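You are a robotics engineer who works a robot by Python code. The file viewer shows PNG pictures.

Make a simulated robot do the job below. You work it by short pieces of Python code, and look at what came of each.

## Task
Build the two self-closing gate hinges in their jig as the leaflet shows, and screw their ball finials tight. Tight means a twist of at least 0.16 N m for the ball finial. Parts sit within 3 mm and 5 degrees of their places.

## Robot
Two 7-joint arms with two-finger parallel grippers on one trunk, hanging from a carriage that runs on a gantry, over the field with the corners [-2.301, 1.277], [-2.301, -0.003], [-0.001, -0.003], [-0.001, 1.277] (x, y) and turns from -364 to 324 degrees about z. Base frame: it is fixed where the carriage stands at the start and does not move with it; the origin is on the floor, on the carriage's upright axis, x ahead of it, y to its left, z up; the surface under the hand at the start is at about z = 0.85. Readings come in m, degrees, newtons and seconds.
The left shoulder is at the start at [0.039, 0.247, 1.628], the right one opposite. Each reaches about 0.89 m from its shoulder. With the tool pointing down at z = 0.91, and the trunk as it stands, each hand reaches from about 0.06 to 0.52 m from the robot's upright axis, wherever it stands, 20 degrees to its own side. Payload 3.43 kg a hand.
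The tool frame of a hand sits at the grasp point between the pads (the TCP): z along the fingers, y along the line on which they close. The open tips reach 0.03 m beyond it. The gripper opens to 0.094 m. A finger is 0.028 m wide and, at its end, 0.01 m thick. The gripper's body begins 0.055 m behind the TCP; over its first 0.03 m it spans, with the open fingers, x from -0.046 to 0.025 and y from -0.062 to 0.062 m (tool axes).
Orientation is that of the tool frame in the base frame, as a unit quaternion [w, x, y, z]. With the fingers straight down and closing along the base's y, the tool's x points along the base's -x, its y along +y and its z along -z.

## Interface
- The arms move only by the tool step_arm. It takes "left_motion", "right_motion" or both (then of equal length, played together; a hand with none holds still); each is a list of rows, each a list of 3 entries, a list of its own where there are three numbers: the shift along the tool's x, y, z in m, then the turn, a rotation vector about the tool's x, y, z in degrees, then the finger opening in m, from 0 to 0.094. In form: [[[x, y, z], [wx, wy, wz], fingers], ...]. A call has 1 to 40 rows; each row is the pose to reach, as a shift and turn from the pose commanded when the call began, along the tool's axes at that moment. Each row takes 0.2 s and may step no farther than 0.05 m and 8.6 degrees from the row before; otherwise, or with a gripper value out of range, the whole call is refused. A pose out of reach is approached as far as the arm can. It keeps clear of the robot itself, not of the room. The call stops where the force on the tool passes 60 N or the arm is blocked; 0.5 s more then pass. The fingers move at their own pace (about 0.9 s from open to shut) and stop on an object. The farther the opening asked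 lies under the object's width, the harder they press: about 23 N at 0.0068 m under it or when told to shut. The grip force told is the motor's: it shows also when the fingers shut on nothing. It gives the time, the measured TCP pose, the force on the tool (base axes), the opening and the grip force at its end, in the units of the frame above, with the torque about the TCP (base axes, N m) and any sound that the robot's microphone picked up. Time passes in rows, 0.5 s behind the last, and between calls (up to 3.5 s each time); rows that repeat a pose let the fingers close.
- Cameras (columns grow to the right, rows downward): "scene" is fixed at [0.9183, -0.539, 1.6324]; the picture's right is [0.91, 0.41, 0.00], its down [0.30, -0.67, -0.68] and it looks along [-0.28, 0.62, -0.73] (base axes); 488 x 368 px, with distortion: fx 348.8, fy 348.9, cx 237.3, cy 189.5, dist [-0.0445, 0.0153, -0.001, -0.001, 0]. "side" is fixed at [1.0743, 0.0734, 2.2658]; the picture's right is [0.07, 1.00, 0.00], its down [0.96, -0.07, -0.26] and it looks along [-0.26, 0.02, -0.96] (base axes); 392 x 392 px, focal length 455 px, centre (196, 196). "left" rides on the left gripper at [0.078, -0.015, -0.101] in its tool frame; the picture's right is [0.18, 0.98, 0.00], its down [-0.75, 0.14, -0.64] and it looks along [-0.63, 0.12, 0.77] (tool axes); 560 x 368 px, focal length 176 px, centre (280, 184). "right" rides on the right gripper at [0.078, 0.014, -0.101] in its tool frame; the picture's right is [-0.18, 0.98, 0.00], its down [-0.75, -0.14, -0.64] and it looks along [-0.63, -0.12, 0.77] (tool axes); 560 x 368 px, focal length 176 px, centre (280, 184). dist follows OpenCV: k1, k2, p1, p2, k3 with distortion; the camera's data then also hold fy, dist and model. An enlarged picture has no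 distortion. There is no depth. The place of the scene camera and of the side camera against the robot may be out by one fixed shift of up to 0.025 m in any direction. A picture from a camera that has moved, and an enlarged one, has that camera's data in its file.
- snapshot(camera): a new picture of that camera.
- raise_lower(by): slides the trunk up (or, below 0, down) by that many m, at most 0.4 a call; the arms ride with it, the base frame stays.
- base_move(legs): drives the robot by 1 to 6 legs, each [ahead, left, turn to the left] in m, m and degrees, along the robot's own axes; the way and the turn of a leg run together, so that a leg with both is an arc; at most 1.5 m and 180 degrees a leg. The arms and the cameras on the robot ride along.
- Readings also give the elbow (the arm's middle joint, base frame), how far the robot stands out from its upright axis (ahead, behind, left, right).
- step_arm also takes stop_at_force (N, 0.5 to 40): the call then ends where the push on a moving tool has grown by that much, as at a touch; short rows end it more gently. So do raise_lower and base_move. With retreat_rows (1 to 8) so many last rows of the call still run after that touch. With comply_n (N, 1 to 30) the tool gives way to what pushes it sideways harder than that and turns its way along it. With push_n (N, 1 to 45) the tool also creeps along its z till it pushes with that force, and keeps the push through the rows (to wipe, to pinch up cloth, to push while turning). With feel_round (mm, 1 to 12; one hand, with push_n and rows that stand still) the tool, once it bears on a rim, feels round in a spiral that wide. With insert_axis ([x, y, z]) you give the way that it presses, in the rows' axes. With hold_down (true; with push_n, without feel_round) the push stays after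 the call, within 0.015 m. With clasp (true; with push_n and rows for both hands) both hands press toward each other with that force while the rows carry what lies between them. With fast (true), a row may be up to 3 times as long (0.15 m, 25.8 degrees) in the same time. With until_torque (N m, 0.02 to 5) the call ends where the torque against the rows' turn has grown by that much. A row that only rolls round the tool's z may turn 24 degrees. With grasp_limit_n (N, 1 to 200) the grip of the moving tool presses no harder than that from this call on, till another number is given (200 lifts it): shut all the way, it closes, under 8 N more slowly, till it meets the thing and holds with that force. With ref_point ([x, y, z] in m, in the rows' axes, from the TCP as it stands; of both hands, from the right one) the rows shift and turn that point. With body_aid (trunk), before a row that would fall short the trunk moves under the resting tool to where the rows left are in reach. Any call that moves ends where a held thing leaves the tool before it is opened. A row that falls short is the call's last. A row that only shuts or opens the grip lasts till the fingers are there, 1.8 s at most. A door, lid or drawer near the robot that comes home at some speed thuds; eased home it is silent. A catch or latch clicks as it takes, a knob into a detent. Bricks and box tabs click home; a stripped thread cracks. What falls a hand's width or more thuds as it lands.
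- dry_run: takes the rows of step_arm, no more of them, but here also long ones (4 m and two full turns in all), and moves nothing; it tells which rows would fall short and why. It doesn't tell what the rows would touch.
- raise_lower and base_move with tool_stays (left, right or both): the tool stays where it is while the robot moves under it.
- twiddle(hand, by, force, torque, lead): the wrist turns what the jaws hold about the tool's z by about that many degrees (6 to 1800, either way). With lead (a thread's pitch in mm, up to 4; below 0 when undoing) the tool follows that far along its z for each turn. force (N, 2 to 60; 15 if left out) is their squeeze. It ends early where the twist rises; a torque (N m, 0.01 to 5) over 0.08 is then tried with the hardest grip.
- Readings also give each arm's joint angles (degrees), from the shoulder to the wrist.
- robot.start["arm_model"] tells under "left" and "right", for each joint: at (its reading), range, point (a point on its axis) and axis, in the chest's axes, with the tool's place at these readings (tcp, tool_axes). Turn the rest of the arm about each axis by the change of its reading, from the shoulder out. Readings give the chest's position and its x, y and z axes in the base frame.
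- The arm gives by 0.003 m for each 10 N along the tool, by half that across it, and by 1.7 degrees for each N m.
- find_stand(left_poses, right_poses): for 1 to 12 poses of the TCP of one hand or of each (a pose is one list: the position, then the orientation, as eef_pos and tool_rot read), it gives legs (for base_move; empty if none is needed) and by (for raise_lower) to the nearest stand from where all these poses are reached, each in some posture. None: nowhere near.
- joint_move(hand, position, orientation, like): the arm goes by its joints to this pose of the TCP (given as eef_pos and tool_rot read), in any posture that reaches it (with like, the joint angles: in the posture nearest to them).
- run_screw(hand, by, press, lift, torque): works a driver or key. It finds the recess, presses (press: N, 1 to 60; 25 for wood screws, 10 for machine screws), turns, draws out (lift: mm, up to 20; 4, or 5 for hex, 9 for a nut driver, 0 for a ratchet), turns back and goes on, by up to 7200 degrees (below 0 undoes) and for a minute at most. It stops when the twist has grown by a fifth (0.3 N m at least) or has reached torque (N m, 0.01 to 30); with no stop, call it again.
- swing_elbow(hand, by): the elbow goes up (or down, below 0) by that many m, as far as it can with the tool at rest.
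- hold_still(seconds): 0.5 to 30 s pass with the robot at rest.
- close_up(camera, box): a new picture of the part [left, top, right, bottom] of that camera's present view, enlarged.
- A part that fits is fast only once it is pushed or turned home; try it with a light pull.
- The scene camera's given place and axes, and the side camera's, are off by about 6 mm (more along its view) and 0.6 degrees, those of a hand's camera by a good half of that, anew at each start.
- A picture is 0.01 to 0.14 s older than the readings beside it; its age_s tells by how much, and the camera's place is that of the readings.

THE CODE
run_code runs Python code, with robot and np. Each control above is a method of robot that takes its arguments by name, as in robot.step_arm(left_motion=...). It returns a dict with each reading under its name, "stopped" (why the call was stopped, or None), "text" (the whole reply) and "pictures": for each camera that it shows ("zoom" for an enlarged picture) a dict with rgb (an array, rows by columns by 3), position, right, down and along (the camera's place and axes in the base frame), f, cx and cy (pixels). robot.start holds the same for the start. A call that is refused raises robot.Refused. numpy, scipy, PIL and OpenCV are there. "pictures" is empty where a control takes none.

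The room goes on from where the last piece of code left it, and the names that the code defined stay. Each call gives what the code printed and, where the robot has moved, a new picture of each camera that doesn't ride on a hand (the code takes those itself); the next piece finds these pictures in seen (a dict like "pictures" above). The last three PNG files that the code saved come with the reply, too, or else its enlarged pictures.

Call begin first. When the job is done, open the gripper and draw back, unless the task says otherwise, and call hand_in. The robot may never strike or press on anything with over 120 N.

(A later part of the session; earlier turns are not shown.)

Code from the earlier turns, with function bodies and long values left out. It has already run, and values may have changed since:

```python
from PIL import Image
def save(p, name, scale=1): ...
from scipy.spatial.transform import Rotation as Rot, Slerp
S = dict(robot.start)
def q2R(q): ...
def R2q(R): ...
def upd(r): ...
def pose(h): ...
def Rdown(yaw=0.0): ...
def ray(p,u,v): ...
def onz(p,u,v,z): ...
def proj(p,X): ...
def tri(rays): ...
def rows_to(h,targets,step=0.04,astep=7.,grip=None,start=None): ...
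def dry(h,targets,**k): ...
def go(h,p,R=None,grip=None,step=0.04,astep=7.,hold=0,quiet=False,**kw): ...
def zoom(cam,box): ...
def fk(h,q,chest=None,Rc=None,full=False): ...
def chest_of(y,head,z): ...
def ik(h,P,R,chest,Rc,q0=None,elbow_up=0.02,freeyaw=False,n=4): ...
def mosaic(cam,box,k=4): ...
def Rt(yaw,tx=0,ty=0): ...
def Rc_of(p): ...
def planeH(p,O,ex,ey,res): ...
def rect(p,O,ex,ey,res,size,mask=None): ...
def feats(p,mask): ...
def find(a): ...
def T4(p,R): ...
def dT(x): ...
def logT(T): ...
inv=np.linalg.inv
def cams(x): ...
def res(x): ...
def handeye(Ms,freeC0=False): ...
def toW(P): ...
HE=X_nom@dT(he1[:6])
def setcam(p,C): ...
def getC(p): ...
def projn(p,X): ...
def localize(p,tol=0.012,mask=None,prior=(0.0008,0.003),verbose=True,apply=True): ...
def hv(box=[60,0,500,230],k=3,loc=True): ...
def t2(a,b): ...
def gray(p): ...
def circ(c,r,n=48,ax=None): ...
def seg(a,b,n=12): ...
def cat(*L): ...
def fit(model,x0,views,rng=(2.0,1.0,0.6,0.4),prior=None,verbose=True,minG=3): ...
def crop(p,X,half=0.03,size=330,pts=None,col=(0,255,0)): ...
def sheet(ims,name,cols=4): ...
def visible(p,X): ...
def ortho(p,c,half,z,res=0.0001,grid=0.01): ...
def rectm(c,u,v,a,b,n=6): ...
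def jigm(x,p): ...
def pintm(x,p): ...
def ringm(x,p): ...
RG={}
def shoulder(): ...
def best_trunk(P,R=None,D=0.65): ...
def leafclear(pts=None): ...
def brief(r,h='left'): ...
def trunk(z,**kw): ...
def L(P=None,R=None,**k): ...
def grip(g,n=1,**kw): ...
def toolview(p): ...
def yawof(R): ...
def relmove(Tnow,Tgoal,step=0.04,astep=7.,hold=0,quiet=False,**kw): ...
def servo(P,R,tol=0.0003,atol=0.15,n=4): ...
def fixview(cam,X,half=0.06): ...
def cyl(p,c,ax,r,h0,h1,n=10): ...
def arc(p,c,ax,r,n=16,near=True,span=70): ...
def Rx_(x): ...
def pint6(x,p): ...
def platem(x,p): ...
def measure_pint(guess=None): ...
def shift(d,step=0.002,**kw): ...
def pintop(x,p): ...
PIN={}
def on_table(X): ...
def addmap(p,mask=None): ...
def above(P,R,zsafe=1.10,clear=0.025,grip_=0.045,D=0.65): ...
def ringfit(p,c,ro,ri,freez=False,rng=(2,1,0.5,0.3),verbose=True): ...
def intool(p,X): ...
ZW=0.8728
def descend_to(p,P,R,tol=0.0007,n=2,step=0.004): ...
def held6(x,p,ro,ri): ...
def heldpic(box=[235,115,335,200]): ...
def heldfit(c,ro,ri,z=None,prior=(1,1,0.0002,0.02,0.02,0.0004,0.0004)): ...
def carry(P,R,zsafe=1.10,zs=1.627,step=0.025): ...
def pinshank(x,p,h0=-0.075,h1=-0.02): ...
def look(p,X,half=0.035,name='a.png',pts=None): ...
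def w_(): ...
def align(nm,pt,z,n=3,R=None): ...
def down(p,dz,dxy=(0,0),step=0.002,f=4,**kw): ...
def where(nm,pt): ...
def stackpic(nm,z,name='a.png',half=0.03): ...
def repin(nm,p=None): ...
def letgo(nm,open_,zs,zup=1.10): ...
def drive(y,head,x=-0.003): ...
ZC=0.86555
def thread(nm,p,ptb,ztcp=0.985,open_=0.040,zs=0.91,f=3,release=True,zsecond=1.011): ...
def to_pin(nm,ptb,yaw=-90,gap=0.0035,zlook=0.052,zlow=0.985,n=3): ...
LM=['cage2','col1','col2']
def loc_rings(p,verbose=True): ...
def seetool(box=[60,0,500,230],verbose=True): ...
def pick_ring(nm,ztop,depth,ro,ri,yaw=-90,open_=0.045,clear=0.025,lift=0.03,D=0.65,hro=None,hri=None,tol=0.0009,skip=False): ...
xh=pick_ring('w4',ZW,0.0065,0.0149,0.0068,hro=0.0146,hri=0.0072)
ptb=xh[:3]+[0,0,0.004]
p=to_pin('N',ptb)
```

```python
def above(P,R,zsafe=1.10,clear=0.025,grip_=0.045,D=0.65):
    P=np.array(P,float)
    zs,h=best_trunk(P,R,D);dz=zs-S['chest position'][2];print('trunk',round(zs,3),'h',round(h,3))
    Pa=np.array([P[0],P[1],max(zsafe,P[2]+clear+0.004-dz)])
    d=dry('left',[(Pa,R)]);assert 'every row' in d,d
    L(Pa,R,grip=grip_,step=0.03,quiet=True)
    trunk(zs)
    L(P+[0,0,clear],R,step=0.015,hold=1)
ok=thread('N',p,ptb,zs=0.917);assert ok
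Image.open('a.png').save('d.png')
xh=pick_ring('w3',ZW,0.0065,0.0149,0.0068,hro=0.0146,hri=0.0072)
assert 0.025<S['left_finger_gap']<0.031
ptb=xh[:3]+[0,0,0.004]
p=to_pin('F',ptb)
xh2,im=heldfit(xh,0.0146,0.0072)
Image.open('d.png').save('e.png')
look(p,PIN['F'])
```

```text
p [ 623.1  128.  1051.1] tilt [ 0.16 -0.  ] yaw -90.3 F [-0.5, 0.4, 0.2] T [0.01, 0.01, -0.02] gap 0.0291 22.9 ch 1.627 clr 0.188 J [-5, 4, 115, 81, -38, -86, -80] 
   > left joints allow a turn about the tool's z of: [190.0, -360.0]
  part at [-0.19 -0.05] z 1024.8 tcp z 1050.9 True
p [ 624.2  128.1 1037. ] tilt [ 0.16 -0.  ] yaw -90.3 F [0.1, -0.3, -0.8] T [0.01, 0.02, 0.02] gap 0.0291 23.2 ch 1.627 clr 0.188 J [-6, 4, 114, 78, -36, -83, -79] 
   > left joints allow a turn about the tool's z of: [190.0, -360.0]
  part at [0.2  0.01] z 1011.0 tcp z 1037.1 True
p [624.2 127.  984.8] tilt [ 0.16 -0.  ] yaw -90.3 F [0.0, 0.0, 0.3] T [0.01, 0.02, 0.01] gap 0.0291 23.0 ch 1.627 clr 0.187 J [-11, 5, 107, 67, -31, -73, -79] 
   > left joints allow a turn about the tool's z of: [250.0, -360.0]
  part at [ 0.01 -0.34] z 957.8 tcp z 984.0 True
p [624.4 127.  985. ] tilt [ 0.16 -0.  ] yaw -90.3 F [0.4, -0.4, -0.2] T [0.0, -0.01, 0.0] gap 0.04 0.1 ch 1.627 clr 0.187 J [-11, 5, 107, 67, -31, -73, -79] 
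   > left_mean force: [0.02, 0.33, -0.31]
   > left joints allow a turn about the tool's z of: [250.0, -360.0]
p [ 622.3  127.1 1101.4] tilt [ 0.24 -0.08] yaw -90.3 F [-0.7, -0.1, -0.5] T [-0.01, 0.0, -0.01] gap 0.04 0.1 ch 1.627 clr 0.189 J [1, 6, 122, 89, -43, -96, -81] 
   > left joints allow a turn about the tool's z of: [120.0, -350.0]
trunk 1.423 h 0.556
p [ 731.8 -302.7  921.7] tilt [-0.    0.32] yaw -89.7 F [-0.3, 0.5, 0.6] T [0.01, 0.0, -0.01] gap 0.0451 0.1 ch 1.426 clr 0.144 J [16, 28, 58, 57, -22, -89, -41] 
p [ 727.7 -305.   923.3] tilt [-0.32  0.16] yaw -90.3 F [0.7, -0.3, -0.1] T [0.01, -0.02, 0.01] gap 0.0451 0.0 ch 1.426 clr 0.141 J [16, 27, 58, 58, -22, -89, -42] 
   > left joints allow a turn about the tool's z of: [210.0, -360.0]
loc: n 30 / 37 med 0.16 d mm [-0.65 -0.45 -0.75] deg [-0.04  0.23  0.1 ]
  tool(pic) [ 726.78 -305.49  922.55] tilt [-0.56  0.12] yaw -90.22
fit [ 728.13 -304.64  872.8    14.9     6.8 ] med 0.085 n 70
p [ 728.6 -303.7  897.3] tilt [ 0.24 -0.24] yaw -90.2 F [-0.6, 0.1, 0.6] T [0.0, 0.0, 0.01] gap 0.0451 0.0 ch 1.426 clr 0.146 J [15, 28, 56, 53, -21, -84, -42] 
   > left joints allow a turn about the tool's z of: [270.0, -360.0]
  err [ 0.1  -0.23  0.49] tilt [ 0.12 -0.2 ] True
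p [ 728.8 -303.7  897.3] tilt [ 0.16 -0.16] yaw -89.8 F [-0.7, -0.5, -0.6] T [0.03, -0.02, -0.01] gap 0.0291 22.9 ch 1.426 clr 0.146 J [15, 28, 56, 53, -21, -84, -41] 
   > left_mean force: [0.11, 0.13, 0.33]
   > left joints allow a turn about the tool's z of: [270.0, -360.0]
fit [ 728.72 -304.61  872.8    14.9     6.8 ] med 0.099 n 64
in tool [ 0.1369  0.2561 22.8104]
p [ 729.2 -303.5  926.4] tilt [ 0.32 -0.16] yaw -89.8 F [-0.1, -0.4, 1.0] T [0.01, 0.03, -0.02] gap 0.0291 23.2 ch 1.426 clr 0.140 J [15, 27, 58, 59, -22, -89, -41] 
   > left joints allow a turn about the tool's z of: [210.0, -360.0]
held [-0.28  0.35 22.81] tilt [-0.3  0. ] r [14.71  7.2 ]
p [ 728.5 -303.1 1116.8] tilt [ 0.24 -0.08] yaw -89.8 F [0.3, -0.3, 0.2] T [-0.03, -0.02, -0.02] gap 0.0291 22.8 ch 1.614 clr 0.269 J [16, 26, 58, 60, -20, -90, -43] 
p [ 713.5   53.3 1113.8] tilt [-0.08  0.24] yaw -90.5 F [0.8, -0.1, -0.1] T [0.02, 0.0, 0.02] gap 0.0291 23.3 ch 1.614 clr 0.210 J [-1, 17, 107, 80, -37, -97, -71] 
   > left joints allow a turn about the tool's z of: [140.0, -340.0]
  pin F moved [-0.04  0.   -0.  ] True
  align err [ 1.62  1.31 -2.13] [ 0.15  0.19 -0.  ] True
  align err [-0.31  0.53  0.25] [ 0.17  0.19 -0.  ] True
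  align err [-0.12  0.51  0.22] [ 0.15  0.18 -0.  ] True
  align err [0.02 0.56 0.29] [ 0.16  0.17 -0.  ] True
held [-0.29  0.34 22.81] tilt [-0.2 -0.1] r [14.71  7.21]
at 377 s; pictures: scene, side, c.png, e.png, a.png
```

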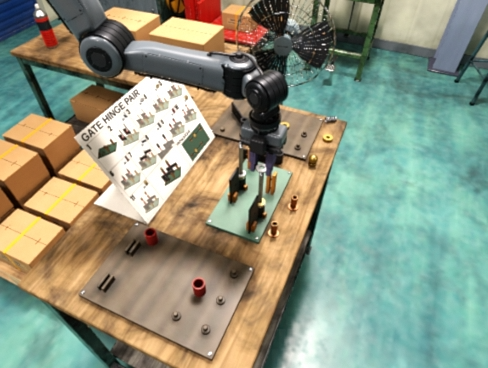

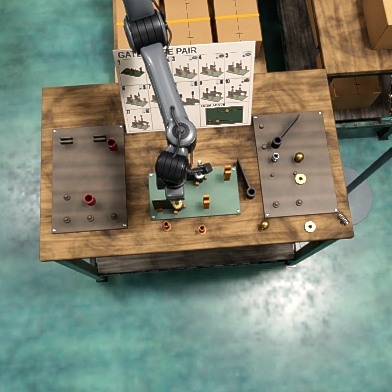

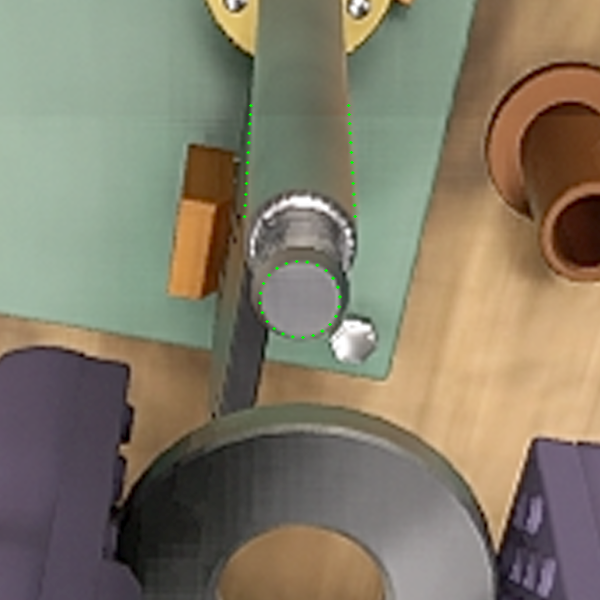

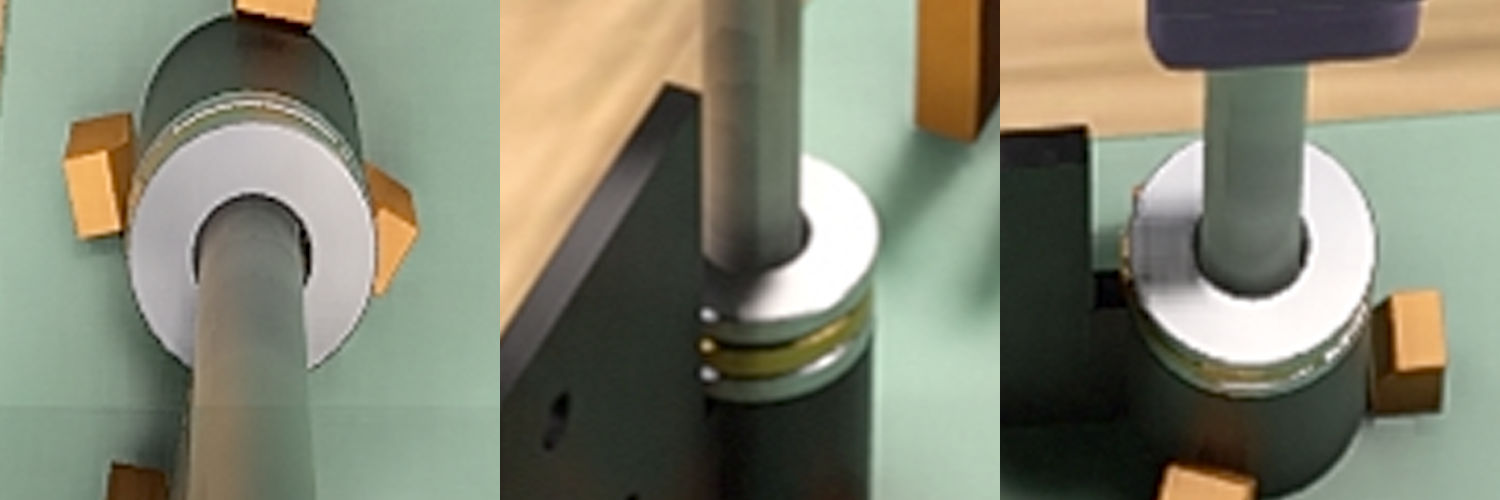

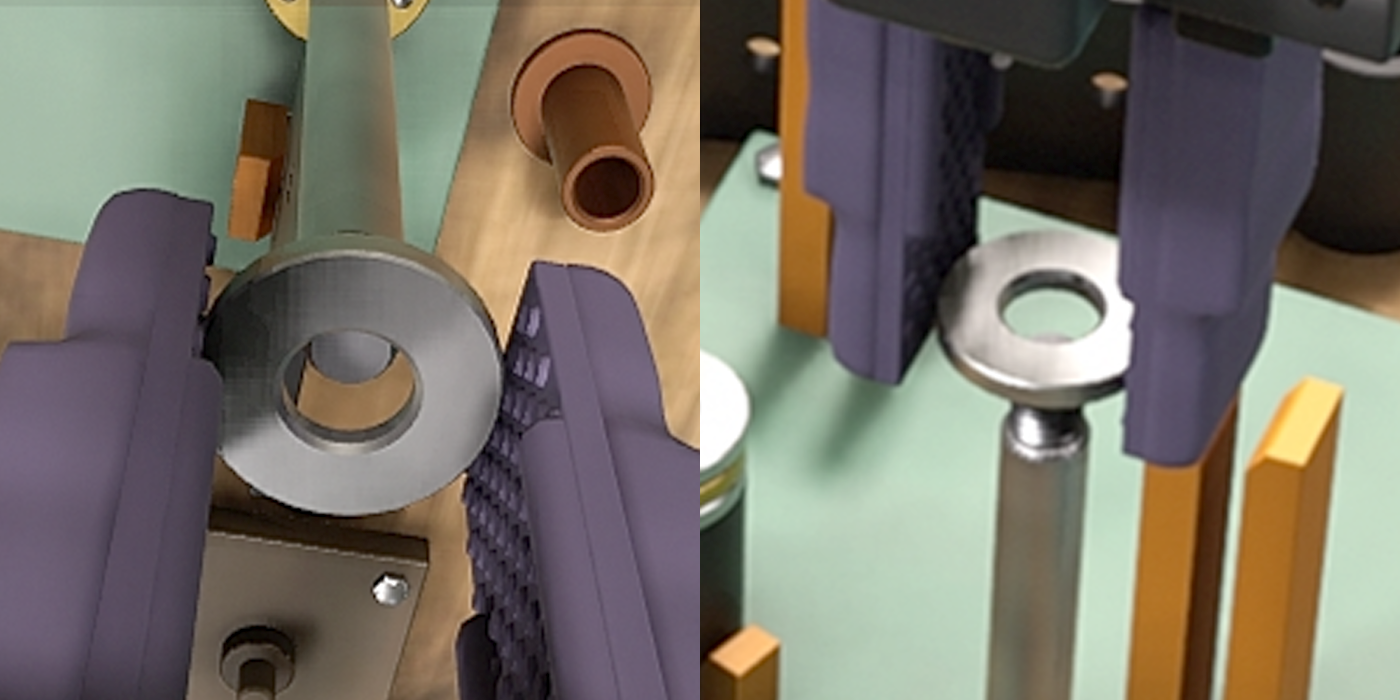

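```python
ok=thread('F',p,ptb,zs=0.917);assert ok
Image.open('a.png').save('d.png')
ZB=0.8944
xh=pick_ring('bush2',ZB,0.014,0.0088,0.0068,open_=0.032,lift=0.02,hro=0.0087,hri=0.0069)
```

```text
p [ 714.3   53.  1052.7] tilt [ 0.16 -0.16] yaw -89.7 F [-1.3, 0.0, 0.8] T [0.0, 0.01, 0.0] gap 0.0291 22.9 ch 1.614 clr 0.212 J [-6, 16, 102, 69, -34, -85, -69] 
   > left joints allow a turn about the tool's z of: [210.0, -360.0]
  part at [0.43 0.63] z 1025.6 tcp z 1052.4 True
p [ 714.7   52.3 1045.8] tilt [ 0.16 -0.16] yaw -89.7 F [1.2, -0.7, 1.1] T [-0.05, -0.02, 0.04] gap 0.0291 22.6 ch 1.614 clr 0.213 J [-7, 17, 102, 68, -34, -84, -69] | STOP stopped in row 7 (left hand): the force on the tool changed by as much as was asked; the commanded pose now lies on the row's line, as far along as the tool got
   > left joints allow a turn about the tool's z of: [210.0, -360.0]
   > stopped in row 7 (left hand): the force on the tool changed by as much as was asked; the commanded pose now lies on the row's line, as far along as the tool got
  part at [0.7  0.71] z 1019.6 tcp z 1046.4 True
NOT THROUGH
Traceback (most recent call last):
  File "code52", line 1, in <module>
    ok=thread('F',p,ptb,zs=0.917);assert ok
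                                         ^^
AssertionError
at 382 s; pictures: scene, side, a.png
```

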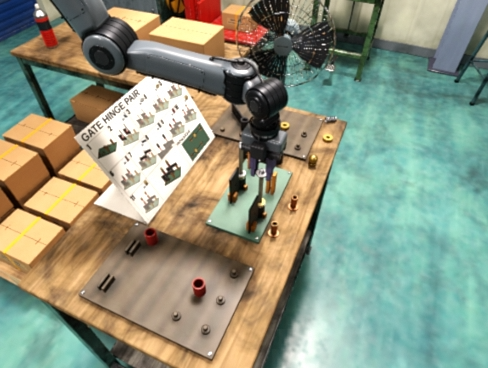

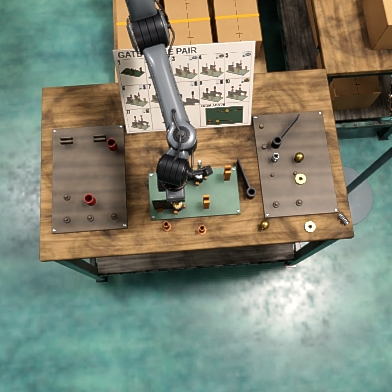

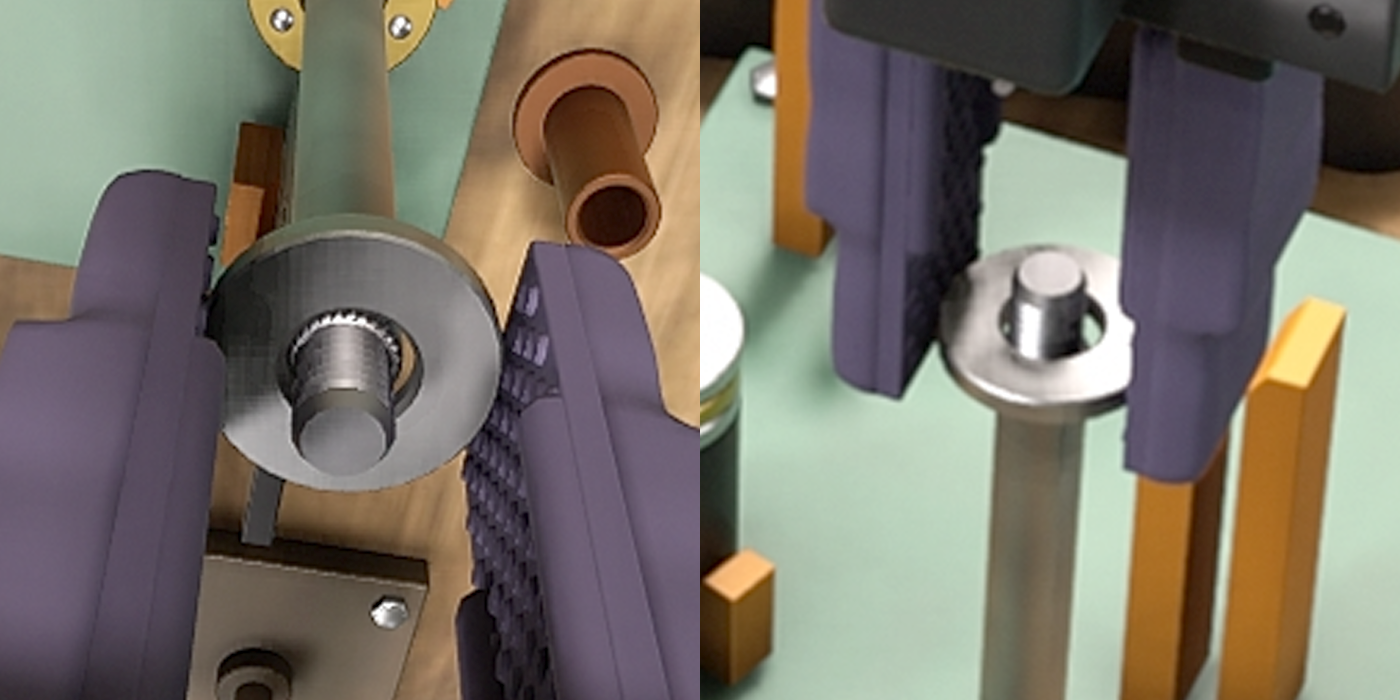

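```python
def through(nm,ptb,zsecond=1.011,f=3,tries=4):
    for i in range(tries):
        p=where(nm,ptb);e=PIN[nm][:2]-p['w'][:2]
        if p['w'][2]<zsecond+0.0015: return p
        T=p['T'];a=T[:3,3]+[e[0]*0.8,e[1]*0.8,0.0003];b=a.copy();b[2]-=p['w'][2]-zsecond
        rows=rows_to('left',[(a,T[:3,:3]),(a,T[:3,:3]),(b,T[:3,:3])],step=0.001,start=(T[:3,3],T[:3,:3]))
        r=upd(robot.step_arm(left_motion=rows,stop_at_force=f+0.5*i));brief(r)
    p=where(nm,ptb)
    return p if p['w'][2]<zsecond+0.0015 else None
def thread(nm,p,ptb,ztcp=0.985,open_=0.040,zs=0.91,f=3,release=True,zsecond=1.011,skip=False):
    if not skip:
        Tg=p['T'].copy();Tg[:2,3]+=p['e'][:2]*0.5;Tg[2,3]-=0.001
        rows=rows_to('left',[(Tg[:3,3],Tg[:3,:3]),(Tg[:3,3]-[0,0,0.012],Tg[:3,:3])],step=0.001,start=(p['T'][:3,3],p['T'][:3,:3]))
        r=upd(robot.step_arm(left_motion=rows,stop_at_force=f));brief(r)
        if r['stopped']: p=where(nm,ptb);look(p,p['w']);print('NOT ON STUD');return False
    p=through(nm,ptb,zsecond,f)
    if p is None: p=where(nm,ptb);look(p,p['w']);print('NOT THROUGH');return False
    if p['T'][2,3]-ztcp>0.001:
        r=down(p,p['T'][2,3]-ztcp,(PIN[nm][:2]-p['w'][:2])*0.4,step=0.003,f=f+1)
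        p=where(nm,ptb)
        if r['stopped']: look(p,p['w']);print('STOPPED LOW');return False
    if release: letgo(nm,open_,zs)
    return True
ok=thread('F',p,ptb,zs=0.917,skip=True);assert ok
Image.open('a.png').save('d.png')
ZB=0.8944
xh=pick_ring('bush2',ZB,0.014,0.0088,0.0068,open_=0.032,lift=0.02,hro=0.0087,hri=0.0069)
```

```text
part at [0.7  0.62] z 1019.6 tcp z 1046.5 True
p [ 713.4   51.3 1038.7] tilt [ 0.16 -0.16] yaw -89.7 F [0.3, -1.5, 0.0] T [-0.02, 0.01, 0.02] gap 0.0291 22.5 ch 1.614 clr 0.213 J [-7, 17, 101, 66, -33, -82, -69] 
   > left joints allow a turn about the tool's z of: [210.0, -360.0]
  part at [ 0.06 -0.31] z 1011.1 tcp z 1037.9 True
p [713.3  52.  985.8] tilt [ 0.16 -0.32] yaw -89.8 F [1.0, -2.0, 0.0] T [-0.01, -0.03, -0.02] gap 0.0291 23.2 ch 1.614 clr 0.227 J [-10, 19, 95, 54, -28, -71, -70] 
   > left joints allow a turn about the tool's z of: [250.0, -360.0]
  part at [ 0.09 -0.17] z 958.9 tcp z 985.7 True
p [712.7  51.1 987.1] tilt [ 0.24 -0.24] yaw -89.8 F [-0.3, -0.1, 0.5] T [0.02, -0.02, -0.02] gap 0.0402 0.0 ch 1.614 clr 0.227 J [-10, 19, 95, 54, -28, -71, -70] 
   > left_mean force: [0.15, -0.7, -0.21]
   > left joints allow a turn about the tool's z of: [250.0, -360.0]
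p [ 715.1   52.7 1100.2] tilt [ 0.32 -0.32] yaw -89.8 F [0.0, 1.0, 0.5] T [-0.01, 0.0, -0.01] gap 0.0402 0.0 ch 1.614 clr 0.211 J [-2, 17, 107, 77, -39, -94, -69] 
   > left joints allow a turn about the tool's z of: [150.0, -340.0]
trunk 1.412 h 0.57
p [793.7 122.1 939.3] tilt [-0.41  0.08] yaw -89.8 F [0.1, 0.0, -0.7] T [0.02, -0.03, -0.05] gap 0.0322 0.0 ch 1.413 clr 0.161 J [-12, 33, 112, 56, -34, -92, -76] 
p [792.6 123.5 935.5] tilt [-0.08  0.08] yaw -90.2 F [-0.6, 0.4, -0.6] T [-0.01, 0.0, -0.04] gap 0.0322 0.0 ch 1.413 clr 0.159 J [-12, 33, 112, 56, -34, -91, -76] 
   > left joints allow a turn about the tool's z of: [180.0, -360.0]
loc: n 29 / 34 med 0.135 d mm [ 0.2  -1.39 -0.8 ] deg [ 0.03 -0.09  0.03]
  tool(pic) [792.99 122.16 934.69] tilt [0.01 0.11] yaw -90.13
fit [793.54 122.3  894.4    8.8    6.8 ] med 0.105 n 72
p [792.9 122.1 910.8] tilt [-0.08  0.08] yaw -90.2 F [0.2, 0.4, 0.6] T [-0.02, 0.03, 0.0] gap 0.0322 0.1 ch 1.413 clr 0.162 J [-14, 33, 110, 51, -32, -86, -77] 
   > left joints allow a turn about the tool's z of: [190.0, -360.0]
  err [-0.26  0.32  0.16] tilt [0.01 0.06] True
p [792.9 122.1 910.8] tilt [-0.08  0.08] yaw -90.2 F [-0.3, -0.4, -0.7] T [0.01, 0.0, 0.01] gap 0.0171 23.0 ch 1.413 clr 0.162 J [-14, 33, 110, 50, -32, -86, -77] 
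   > left_mean force: [0.05, 0.08, -0.18]
   > left joints allow a turn about the tool's z of: [190.0, -360.0]
fit [794.43 122.51 894.4    8.8    6.8 ] med 0.108 n 56
in tool [ 0.4907  0.2896 15.7868]
p [793.  122.2 931.7] tilt [-0.08  0.08] yaw -90.2 F [0.1, -0.5, -0.6] T [-0.01, -0.01, -0.01] gap 0.0171 23.6 ch 1.413 clr 0.160 J [-12, 33, 112, 55, -34, -90, -76] 
   > left joints allow a turn about the tool's z of: [180.0, -360.0]
held [ 0.19  0.39 15.79] tilt [ 0.1 -0.5] r [8.64 7.19]
at 405 s; pictures: scene, side, a.png, d.png, b.png
```

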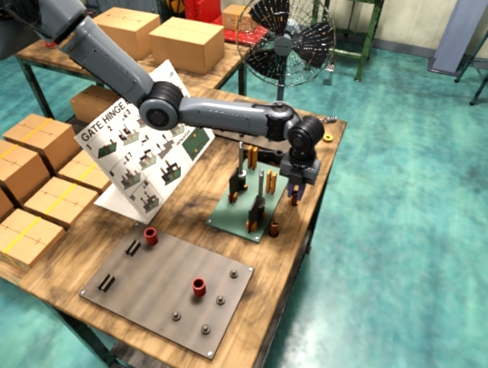

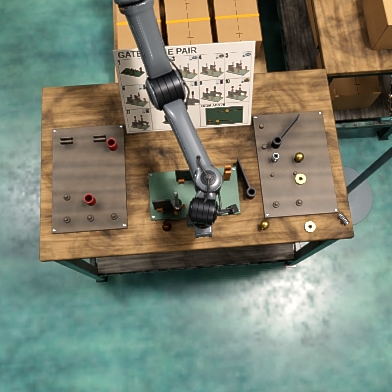

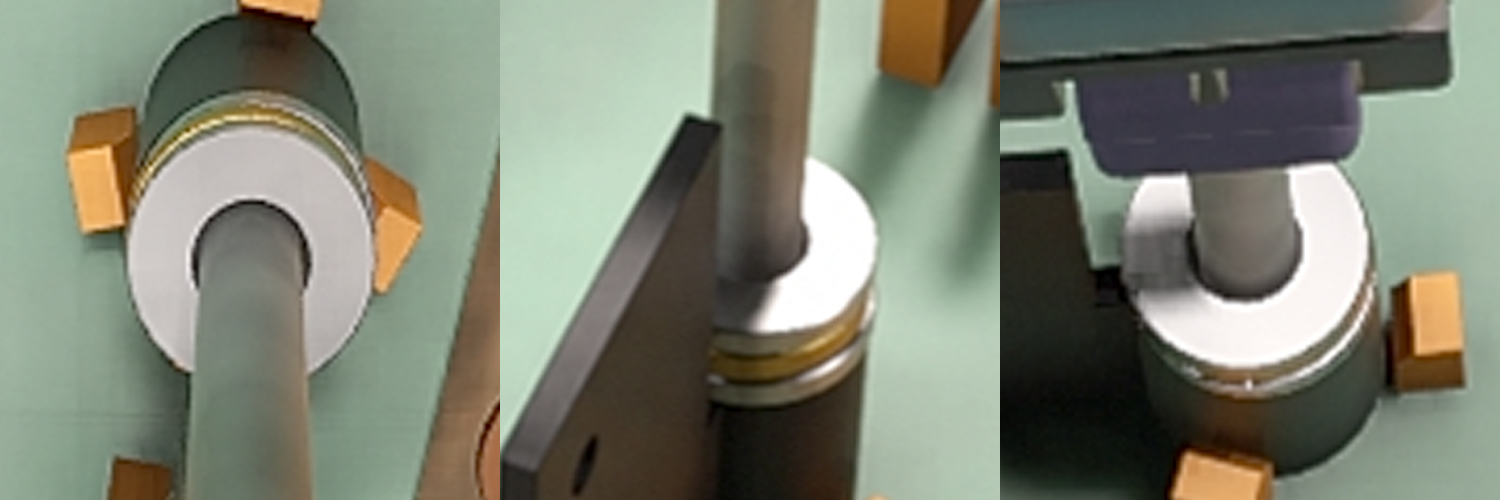

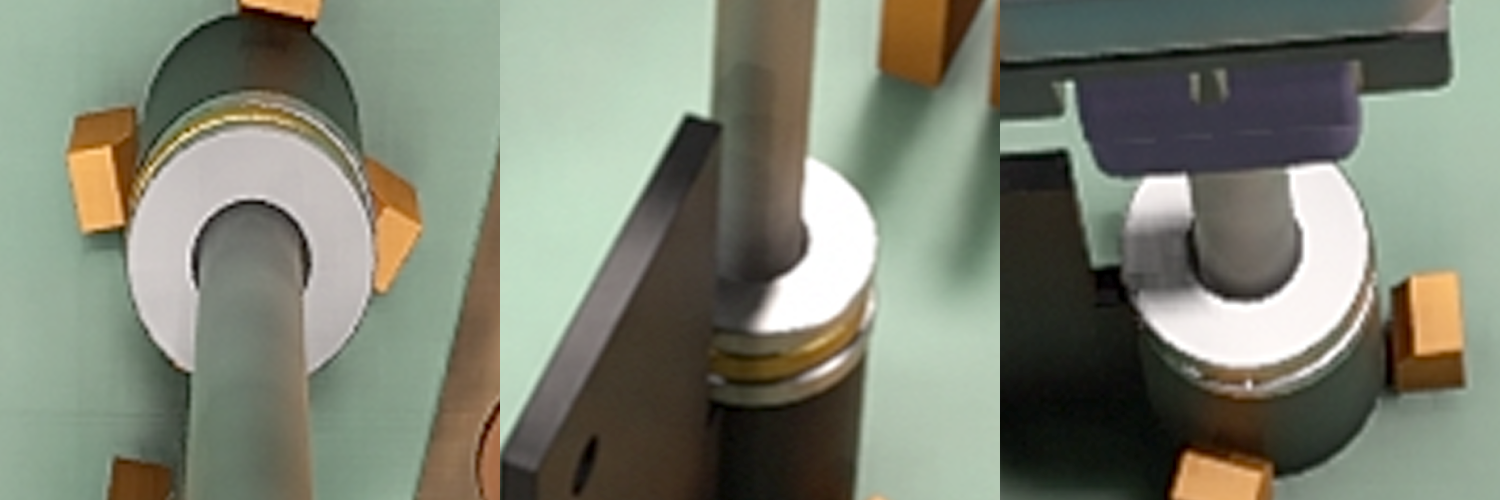

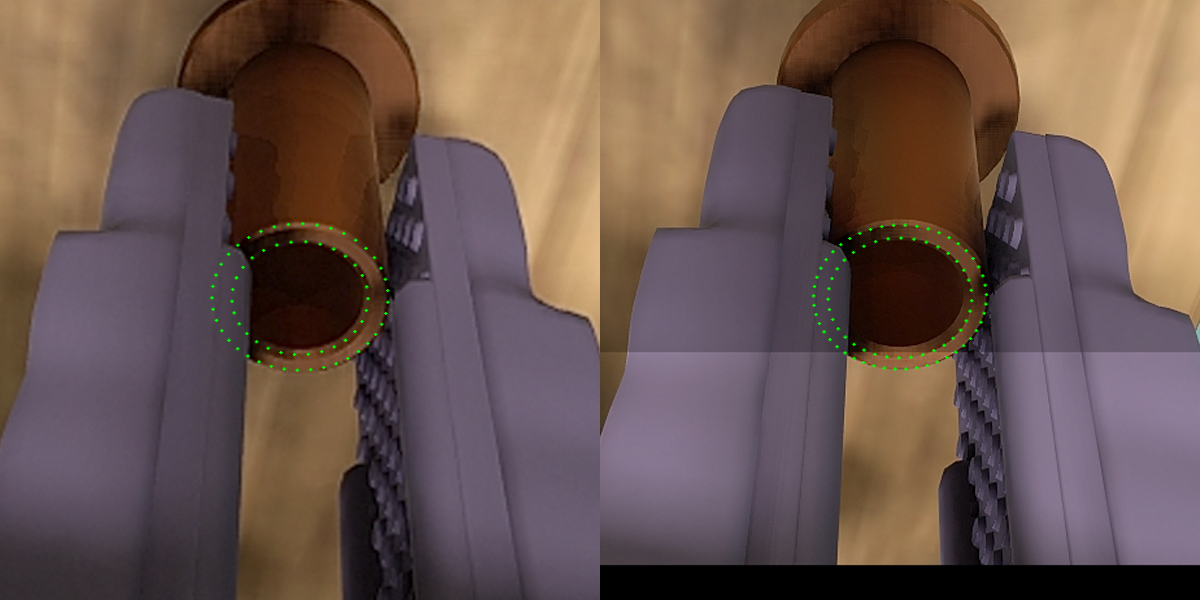

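```python
pts=fk('left',S['left_joint angles'],full=True)[2];print(pts)
X=pts[4]
q=fixview('scene',X-[0,0,0.05],0.2);q2=fixview('side',X-[0,0,0.05],0.2)
ov=np.vstack([circ(pts[4]+[0,0,dz],0.042,40)[0] for dz in (-0.05,0,0.05)]+[pts[3:]])
sheet([crop(q,X-[0,0,0.05],0.18,800,ov),crop(q2,X-[0,0,0.05],0.18,800,ov)],'a.png')
def bushm(x,p):
    top=np.array([x[0],x[1],x[2]]);bot=np.array([x[3],x[4],x[2]+0.0454]);ax=(bot-top)/np.linalg.norm(bot-top)
    a=cyl(p,top,ax,0.009,0.002,0.04,10)
    return cat(arc(p,top,ax,0.0087,16,span=80),arc(p,top,ax,0.0087,12,near=False,span=50),a,arc(p,bot-ax*0.0003,ax,0.015,24,span=75),arc(p,bot-ax*x[5],ax,0.009,16,span=70))
def heldbush(xh):
    z=heldpic([235,100,335,200])
    x=fit(bushm,[*xh[:3],xh[0],xh[1],0.0035],[z],rng=(0.8,0.5,0.3),prior=[0.0003,0.0003,1e-6,1,1,0.001])
    sheet([crop(z,[0,0,0.035],0.03,800,bushm(x,z)[0])],'b.png');return np.array([x[3],x[4],x[2]+0.0454])
ptb=heldbush(xh)
```

```text
[[ 0.1712 -0.0319  1.4128]
 [ 0.2442 -0.0297  1.4128]
 [ 0.299  -0.0098  1.3296]
 [ 0.4509  0.0452  1.1532]
 [ 0.7173  0.1409  1.1214]
 [ 0.7932  0.1222  1.1211]
 [ 0.7931  0.1223  1.0661]]
fit [ 0.15  0.41 15.79  0.25  0.08  4.27] med 0.024 n 79
at 405 s; pictures: a.png, b.png
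```

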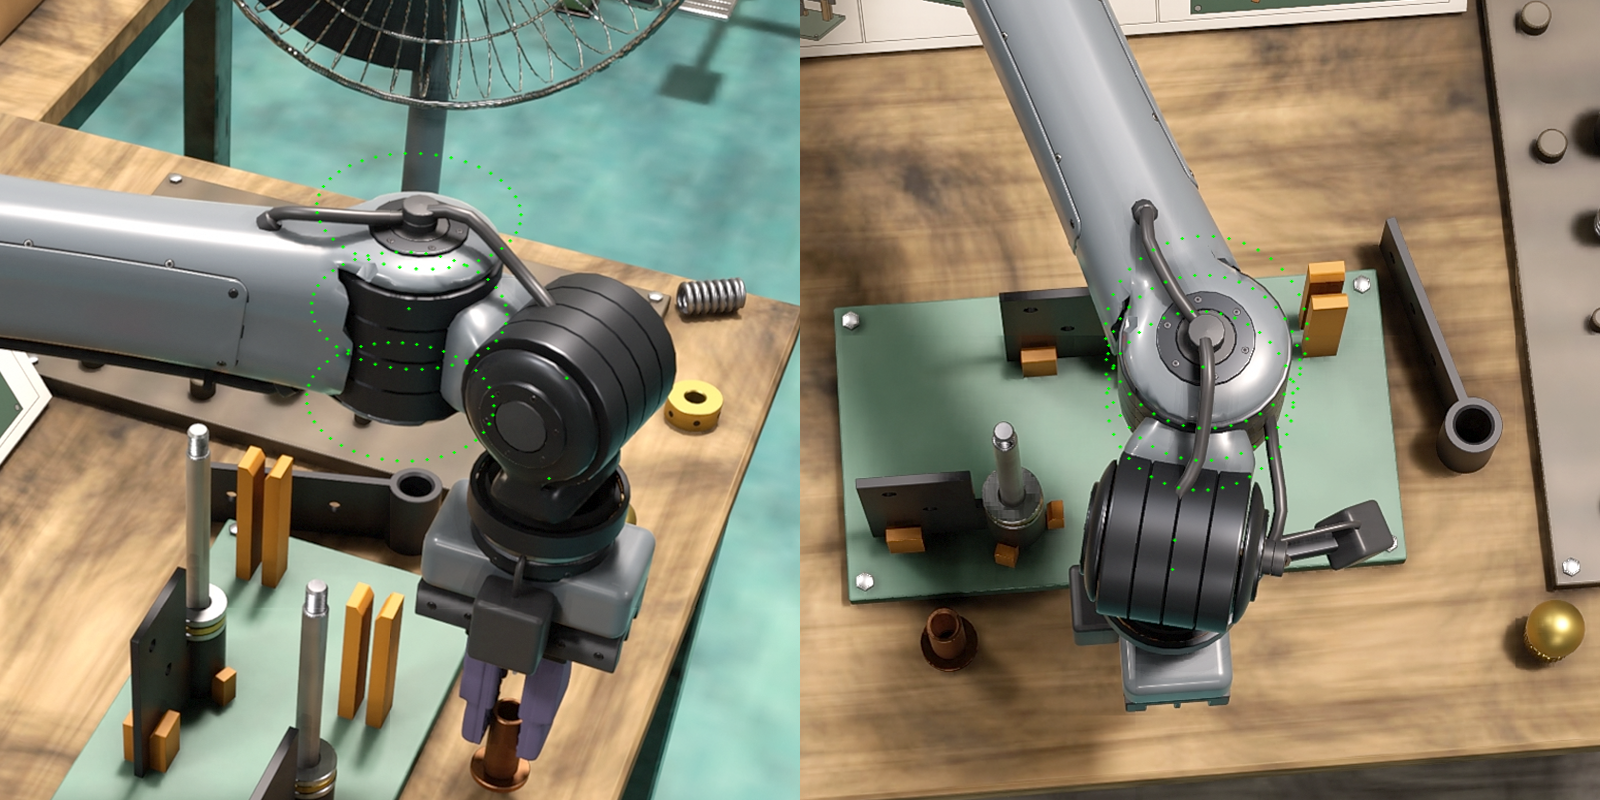

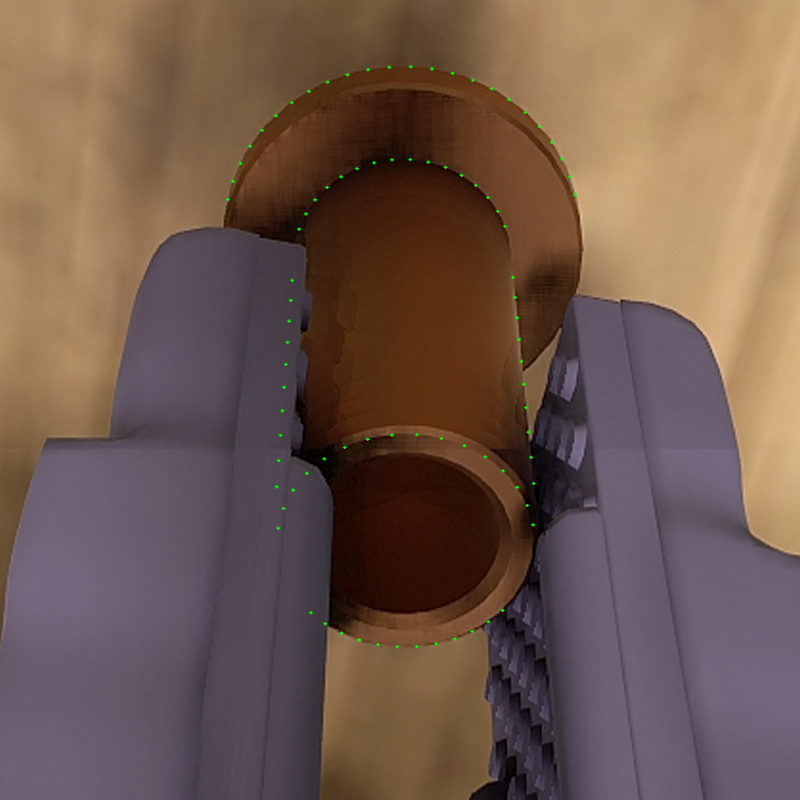

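```python
p=to_pin('N',ptb,zlook=0.055)
ptb2=heldbush(xh);print((ptb2-ptb)*1000)
look(p,PIN['N']+[0,0,0.015])
```

```text
p [ 793.5  124.1 1151. ] tilt [-0.08  0.08] yaw -90.2 F [0.5, -1.0, -1.2] T [0.0, 0.02, 0.02] gap 0.0171 22.9 ch 1.625 clr 0.310 J [-12, 33, 112, 56, -34, -91, -76] 
p [ 623.3  126.4 1151.3] tilt [0.08 0.08] yaw -89.7 F [0.4, 0.2, -0.9] T [-0.02, 0.01, 0.02] gap 0.0171 23.0 ch 1.625 clr 0.196 J [7, 10, 127, 97, -47, -106, -83] 
   > left joints allow a turn about the tool's z of: [110.0, -70.0]
  pin N moved [-0.06  0.03 -0.  ] True
  align err [0.77 0.25 0.99] [-0.05  0.14  0.  ] True
  align err [-0.66 -0.21 -0.29] [-0.05  0.18  0.  ] True
  align err [-0.34  0.22 -0.03] [-0.05  0.16  0.  ] True
  align err [-0.32  0.32 -0.04] [-0.06  0.16  0.  ] True
fit [ 0.15  0.4  15.79  0.22  0.11  4.39] med 0.023 n 78
[-0.0206  0.0292 -0.    ]
at 415 s; pictures: scene, side, c.png, b.png, a.png
```

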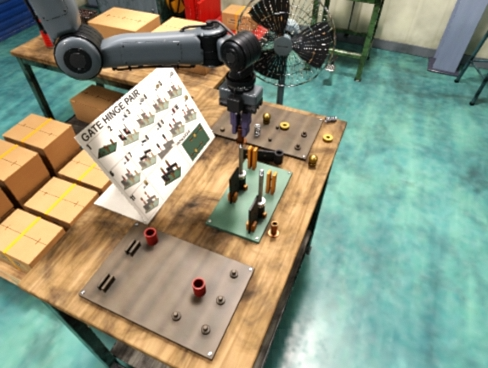

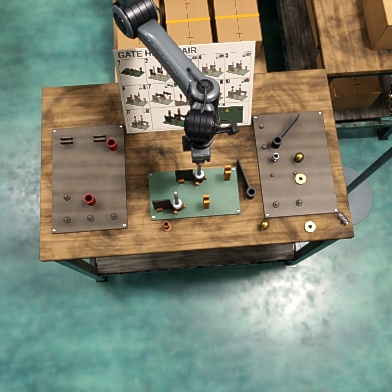

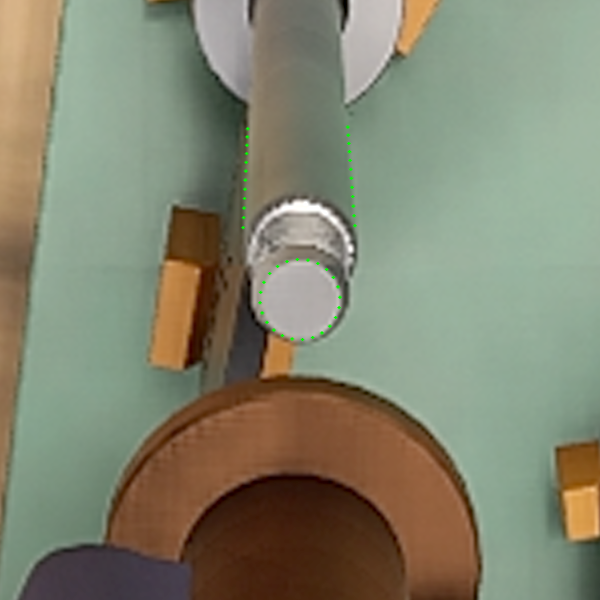

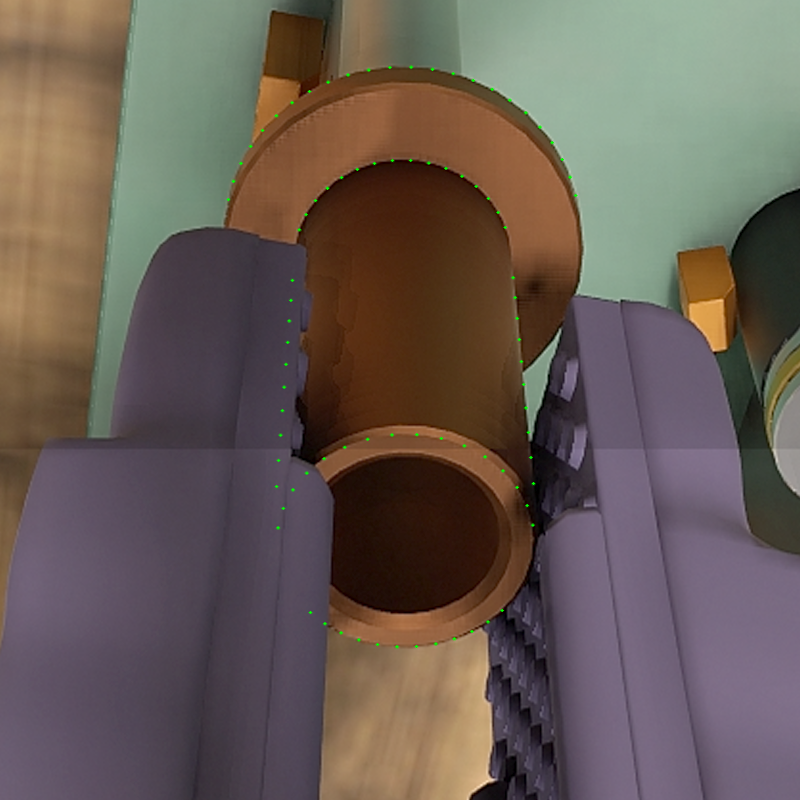

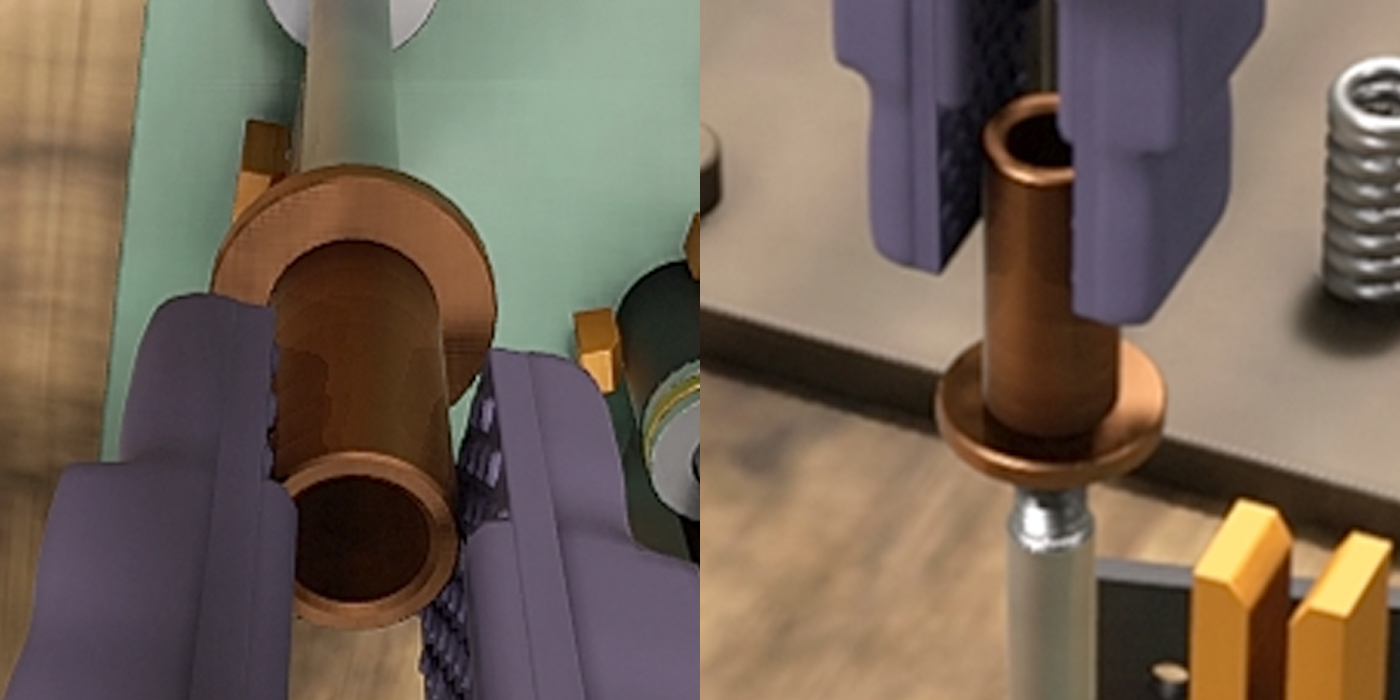

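```python
ok=thread('N',p,ptb,ztcp=1.027,release=False);assert ok
p=where('N',ptb)
r=down(p,p['T'][2,3]-0.986,(PIN['N'][:2]-p['w'][:2])*0.4,step=0.002,f=3)
p=where('N',ptb)
letgo('N',0.034,0.935)
```

```text
p [ 623.7  126.4 1087.2] tilt [-0.41 -0.08] yaw -90.2 F [0.7, 0.4, 0.1] T [-0.02, 0.01, 0.01] gap 0.0171 23.4 ch 1.625 clr 0.188 J [-1, 6, 121, 87, -45, -94, -78] 
   > left joints allow a turn about the tool's z of: [130.0, -350.0]
  part at [-0.72 -0.99] z 1025.6 tcp z 1086.8 True
p [ 625.   126.7 1073.3] tilt [-0.41 -0.24] yaw -90.2 F [-0.2, -0.8, -1.1] T [0.03, -0.01, -0.01] gap 0.0171 22.7 ch 1.625 clr 0.188 J [-3, 6, 119, 84, -44, -91, -77] 
   > left joints allow a turn about the tool's z of: [190.0, -360.0]
  part at [-0.06  0.07] z 1011.1 tcp z 1072.3 True
p [ 624.4  126.9 1027.4] tilt [-0.41 -0.08] yaw -90.2 F [0.2, 0.2, -0.8] T [0.02, -0.01, -0.01] gap 0.0171 22.8 ch 1.625 clr 0.188 J [-8, 5, 112, 75, -40, -81, -75] 
   > left joints allow a turn about the tool's z of: [190.0, -360.0]
  part at [ 0.21 -0.18] z 965.6 tcp z 1026.8 True
  part at [ 0.2  -0.16] z 965.6 tcp z 1026.8 True
p [624.7 126.7 986. ] tilt [-0.41 -0.24] yaw -90.2 F [0.3, 0.5, -1.0] T [-0.02, -0.01, 0.02] gap 0.0171 22.3 ch 1.625 clr 0.188 J [-12, 6, 106, 67, -35, -73, -75] 
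   > left joints allow a turn about the tool's z of: [250.0, -360.0]
  part at [ 0.1  -0.16] z 925.1 tcp z 986.2 True
p [624.8 126.7 986. ] tilt [-0.32 -0.16] yaw -90.2 F [-0.7, 0.3, 0.5] T [0.01, 0.0, 0.03] gap 0.034 0.0 ch 1.625 clr 0.188 J [-12, 6, 106, 67, -35, -73, -75] 
   > left_mean force: [0.03, -0.25, -0.21]
   > left joints allow a turn about the tool's z of: [250.0, -360.0]
p [ 624.6  126.9 1099.4] tilt [-0.32 -0.16] yaw -90.2 F [0.3, 0.1, -0.4] T [-0.02, 0.02, 0.01] gap 0.034 0.1 ch 1.625 clr 0.190 J [1, 7, 123, 88, -47, -96, -78] 
   > left joints allow a turn about the tool's z of: [120.0, -350.0]
at 437 s; pictures: scene, side, a.png
```

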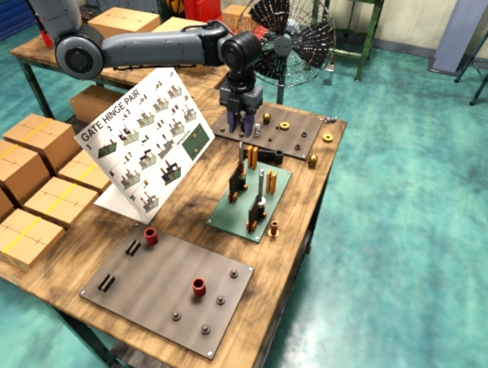

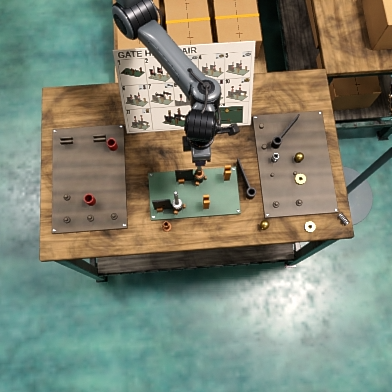

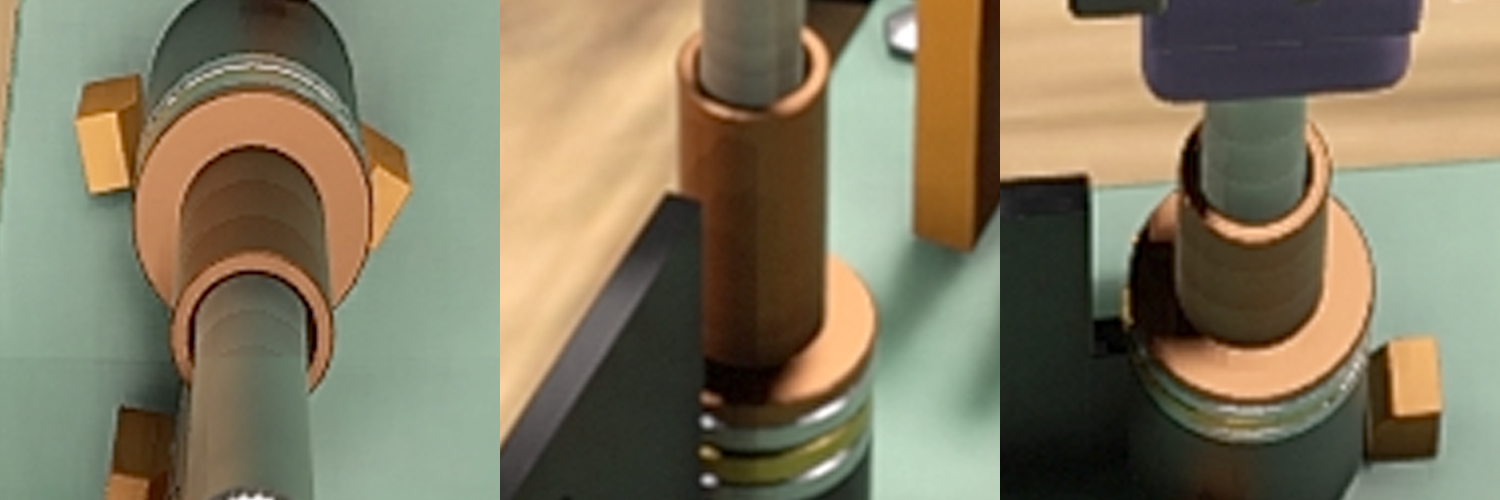

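```python
L([0.70,0.02,1.12],Rt(-40),quiet=True)
xh=pick_ring('bush1',ZB,0.014,0.0088,0.0068,yaw=0,open_=0.032,lift=0.02,hro=0.0087,hri=0.0069)
Image.open('b.png').save('d.png')
ptb=heldbush(xh)
```

```text
trunk 1.476 h 0.53
p [771.2  13.  953. ] tilt [0.12 0.34] yaw -0.7 F [-0.3, -0.4, -0.8] T [-0.02, -0.01, -0.04] gap 0.0321 0.0 ch 1.478 clr 0.149 J [-1, 24, 93, 64, 3, -89, -8] 
p [773.8  10.5 935. ] tilt [ 0.35 -0.34] yaw 0.5 F [0.6, -0.6, 0.2] T [0.03, -0.02, 0.02] gap 0.0321 0.0 ch 1.478 clr 0.155 J [-1, 25, 93, 60, 3, -85, -7] 
   > left joints allow a turn about the tool's z of: [320.0, -280.0]
loc: n 91 / 100 med 0.151 d mm [ 0.82 -1.25 -0.49] deg [ 0.02  0.04 -0.02]
  tool(pic) [774.55   9.26 934.46] tilt [ 0.3  -0.32] yaw 0.44
fit [773.49  11.57 894.4    8.8    6.8 ] med 0.123 n 74
p [772.8  13.7 911.4] tilt [-0.34  0.  ] yaw -0.1 F [-0.8, 0.3, 0.4] T [0.03, -0.02, 0.01] gap 0.0321 0.1 ch 1.478 clr 0.162 J [-1, 27, 93, 54, 3, -81, -8] 
   > left joints allow a turn about the tool's z of: [340.0, -270.0]
  err [ 0.53 -0.9   0.01] tilt [-0.48 -0.05] True
p [772.7  13.8 911.4] tilt [-0.34  0.  ] yaw -0.1 F [0.1, -0.2, 0.8] T [0.0, 0.0, 0.01] gap 0.0169 23.1 ch 1.478 clr 0.162 J [-1, 27, 93, 54, 3, -81, -8] 
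   > left_mean force: [0.09, 0.16, -0.13]
   > left joints allow a turn about the tool's z of: [340.0, -270.0]
fit [773.03  12.84 894.4    8.8    6.8 ] med 0.069 n 62
in tool [-0.2609  0.3786 15.74  ]
p [772.2  13.1 929.1] tilt [-0.34  0.  ] yaw -0.1 F [-0.8, 0.0, -0.4] T [0.01, -0.01, -0.01] gap 0.0169 23.1 ch 1.478 clr 0.157 J [-1, 26, 93, 59, 3, -85, -8] 
   > left joints allow a turn about the tool's z of: [340.0, -280.0]
held [-0.41  0.33 15.74] tilt [-0.  -0.1] r [8.89 7.04]
fit [-0.46  0.57 15.74 -0.93  0.18  4.21] med 0.031 n 77
at 448 s; pictures: scene, side, d.png, b.png
```

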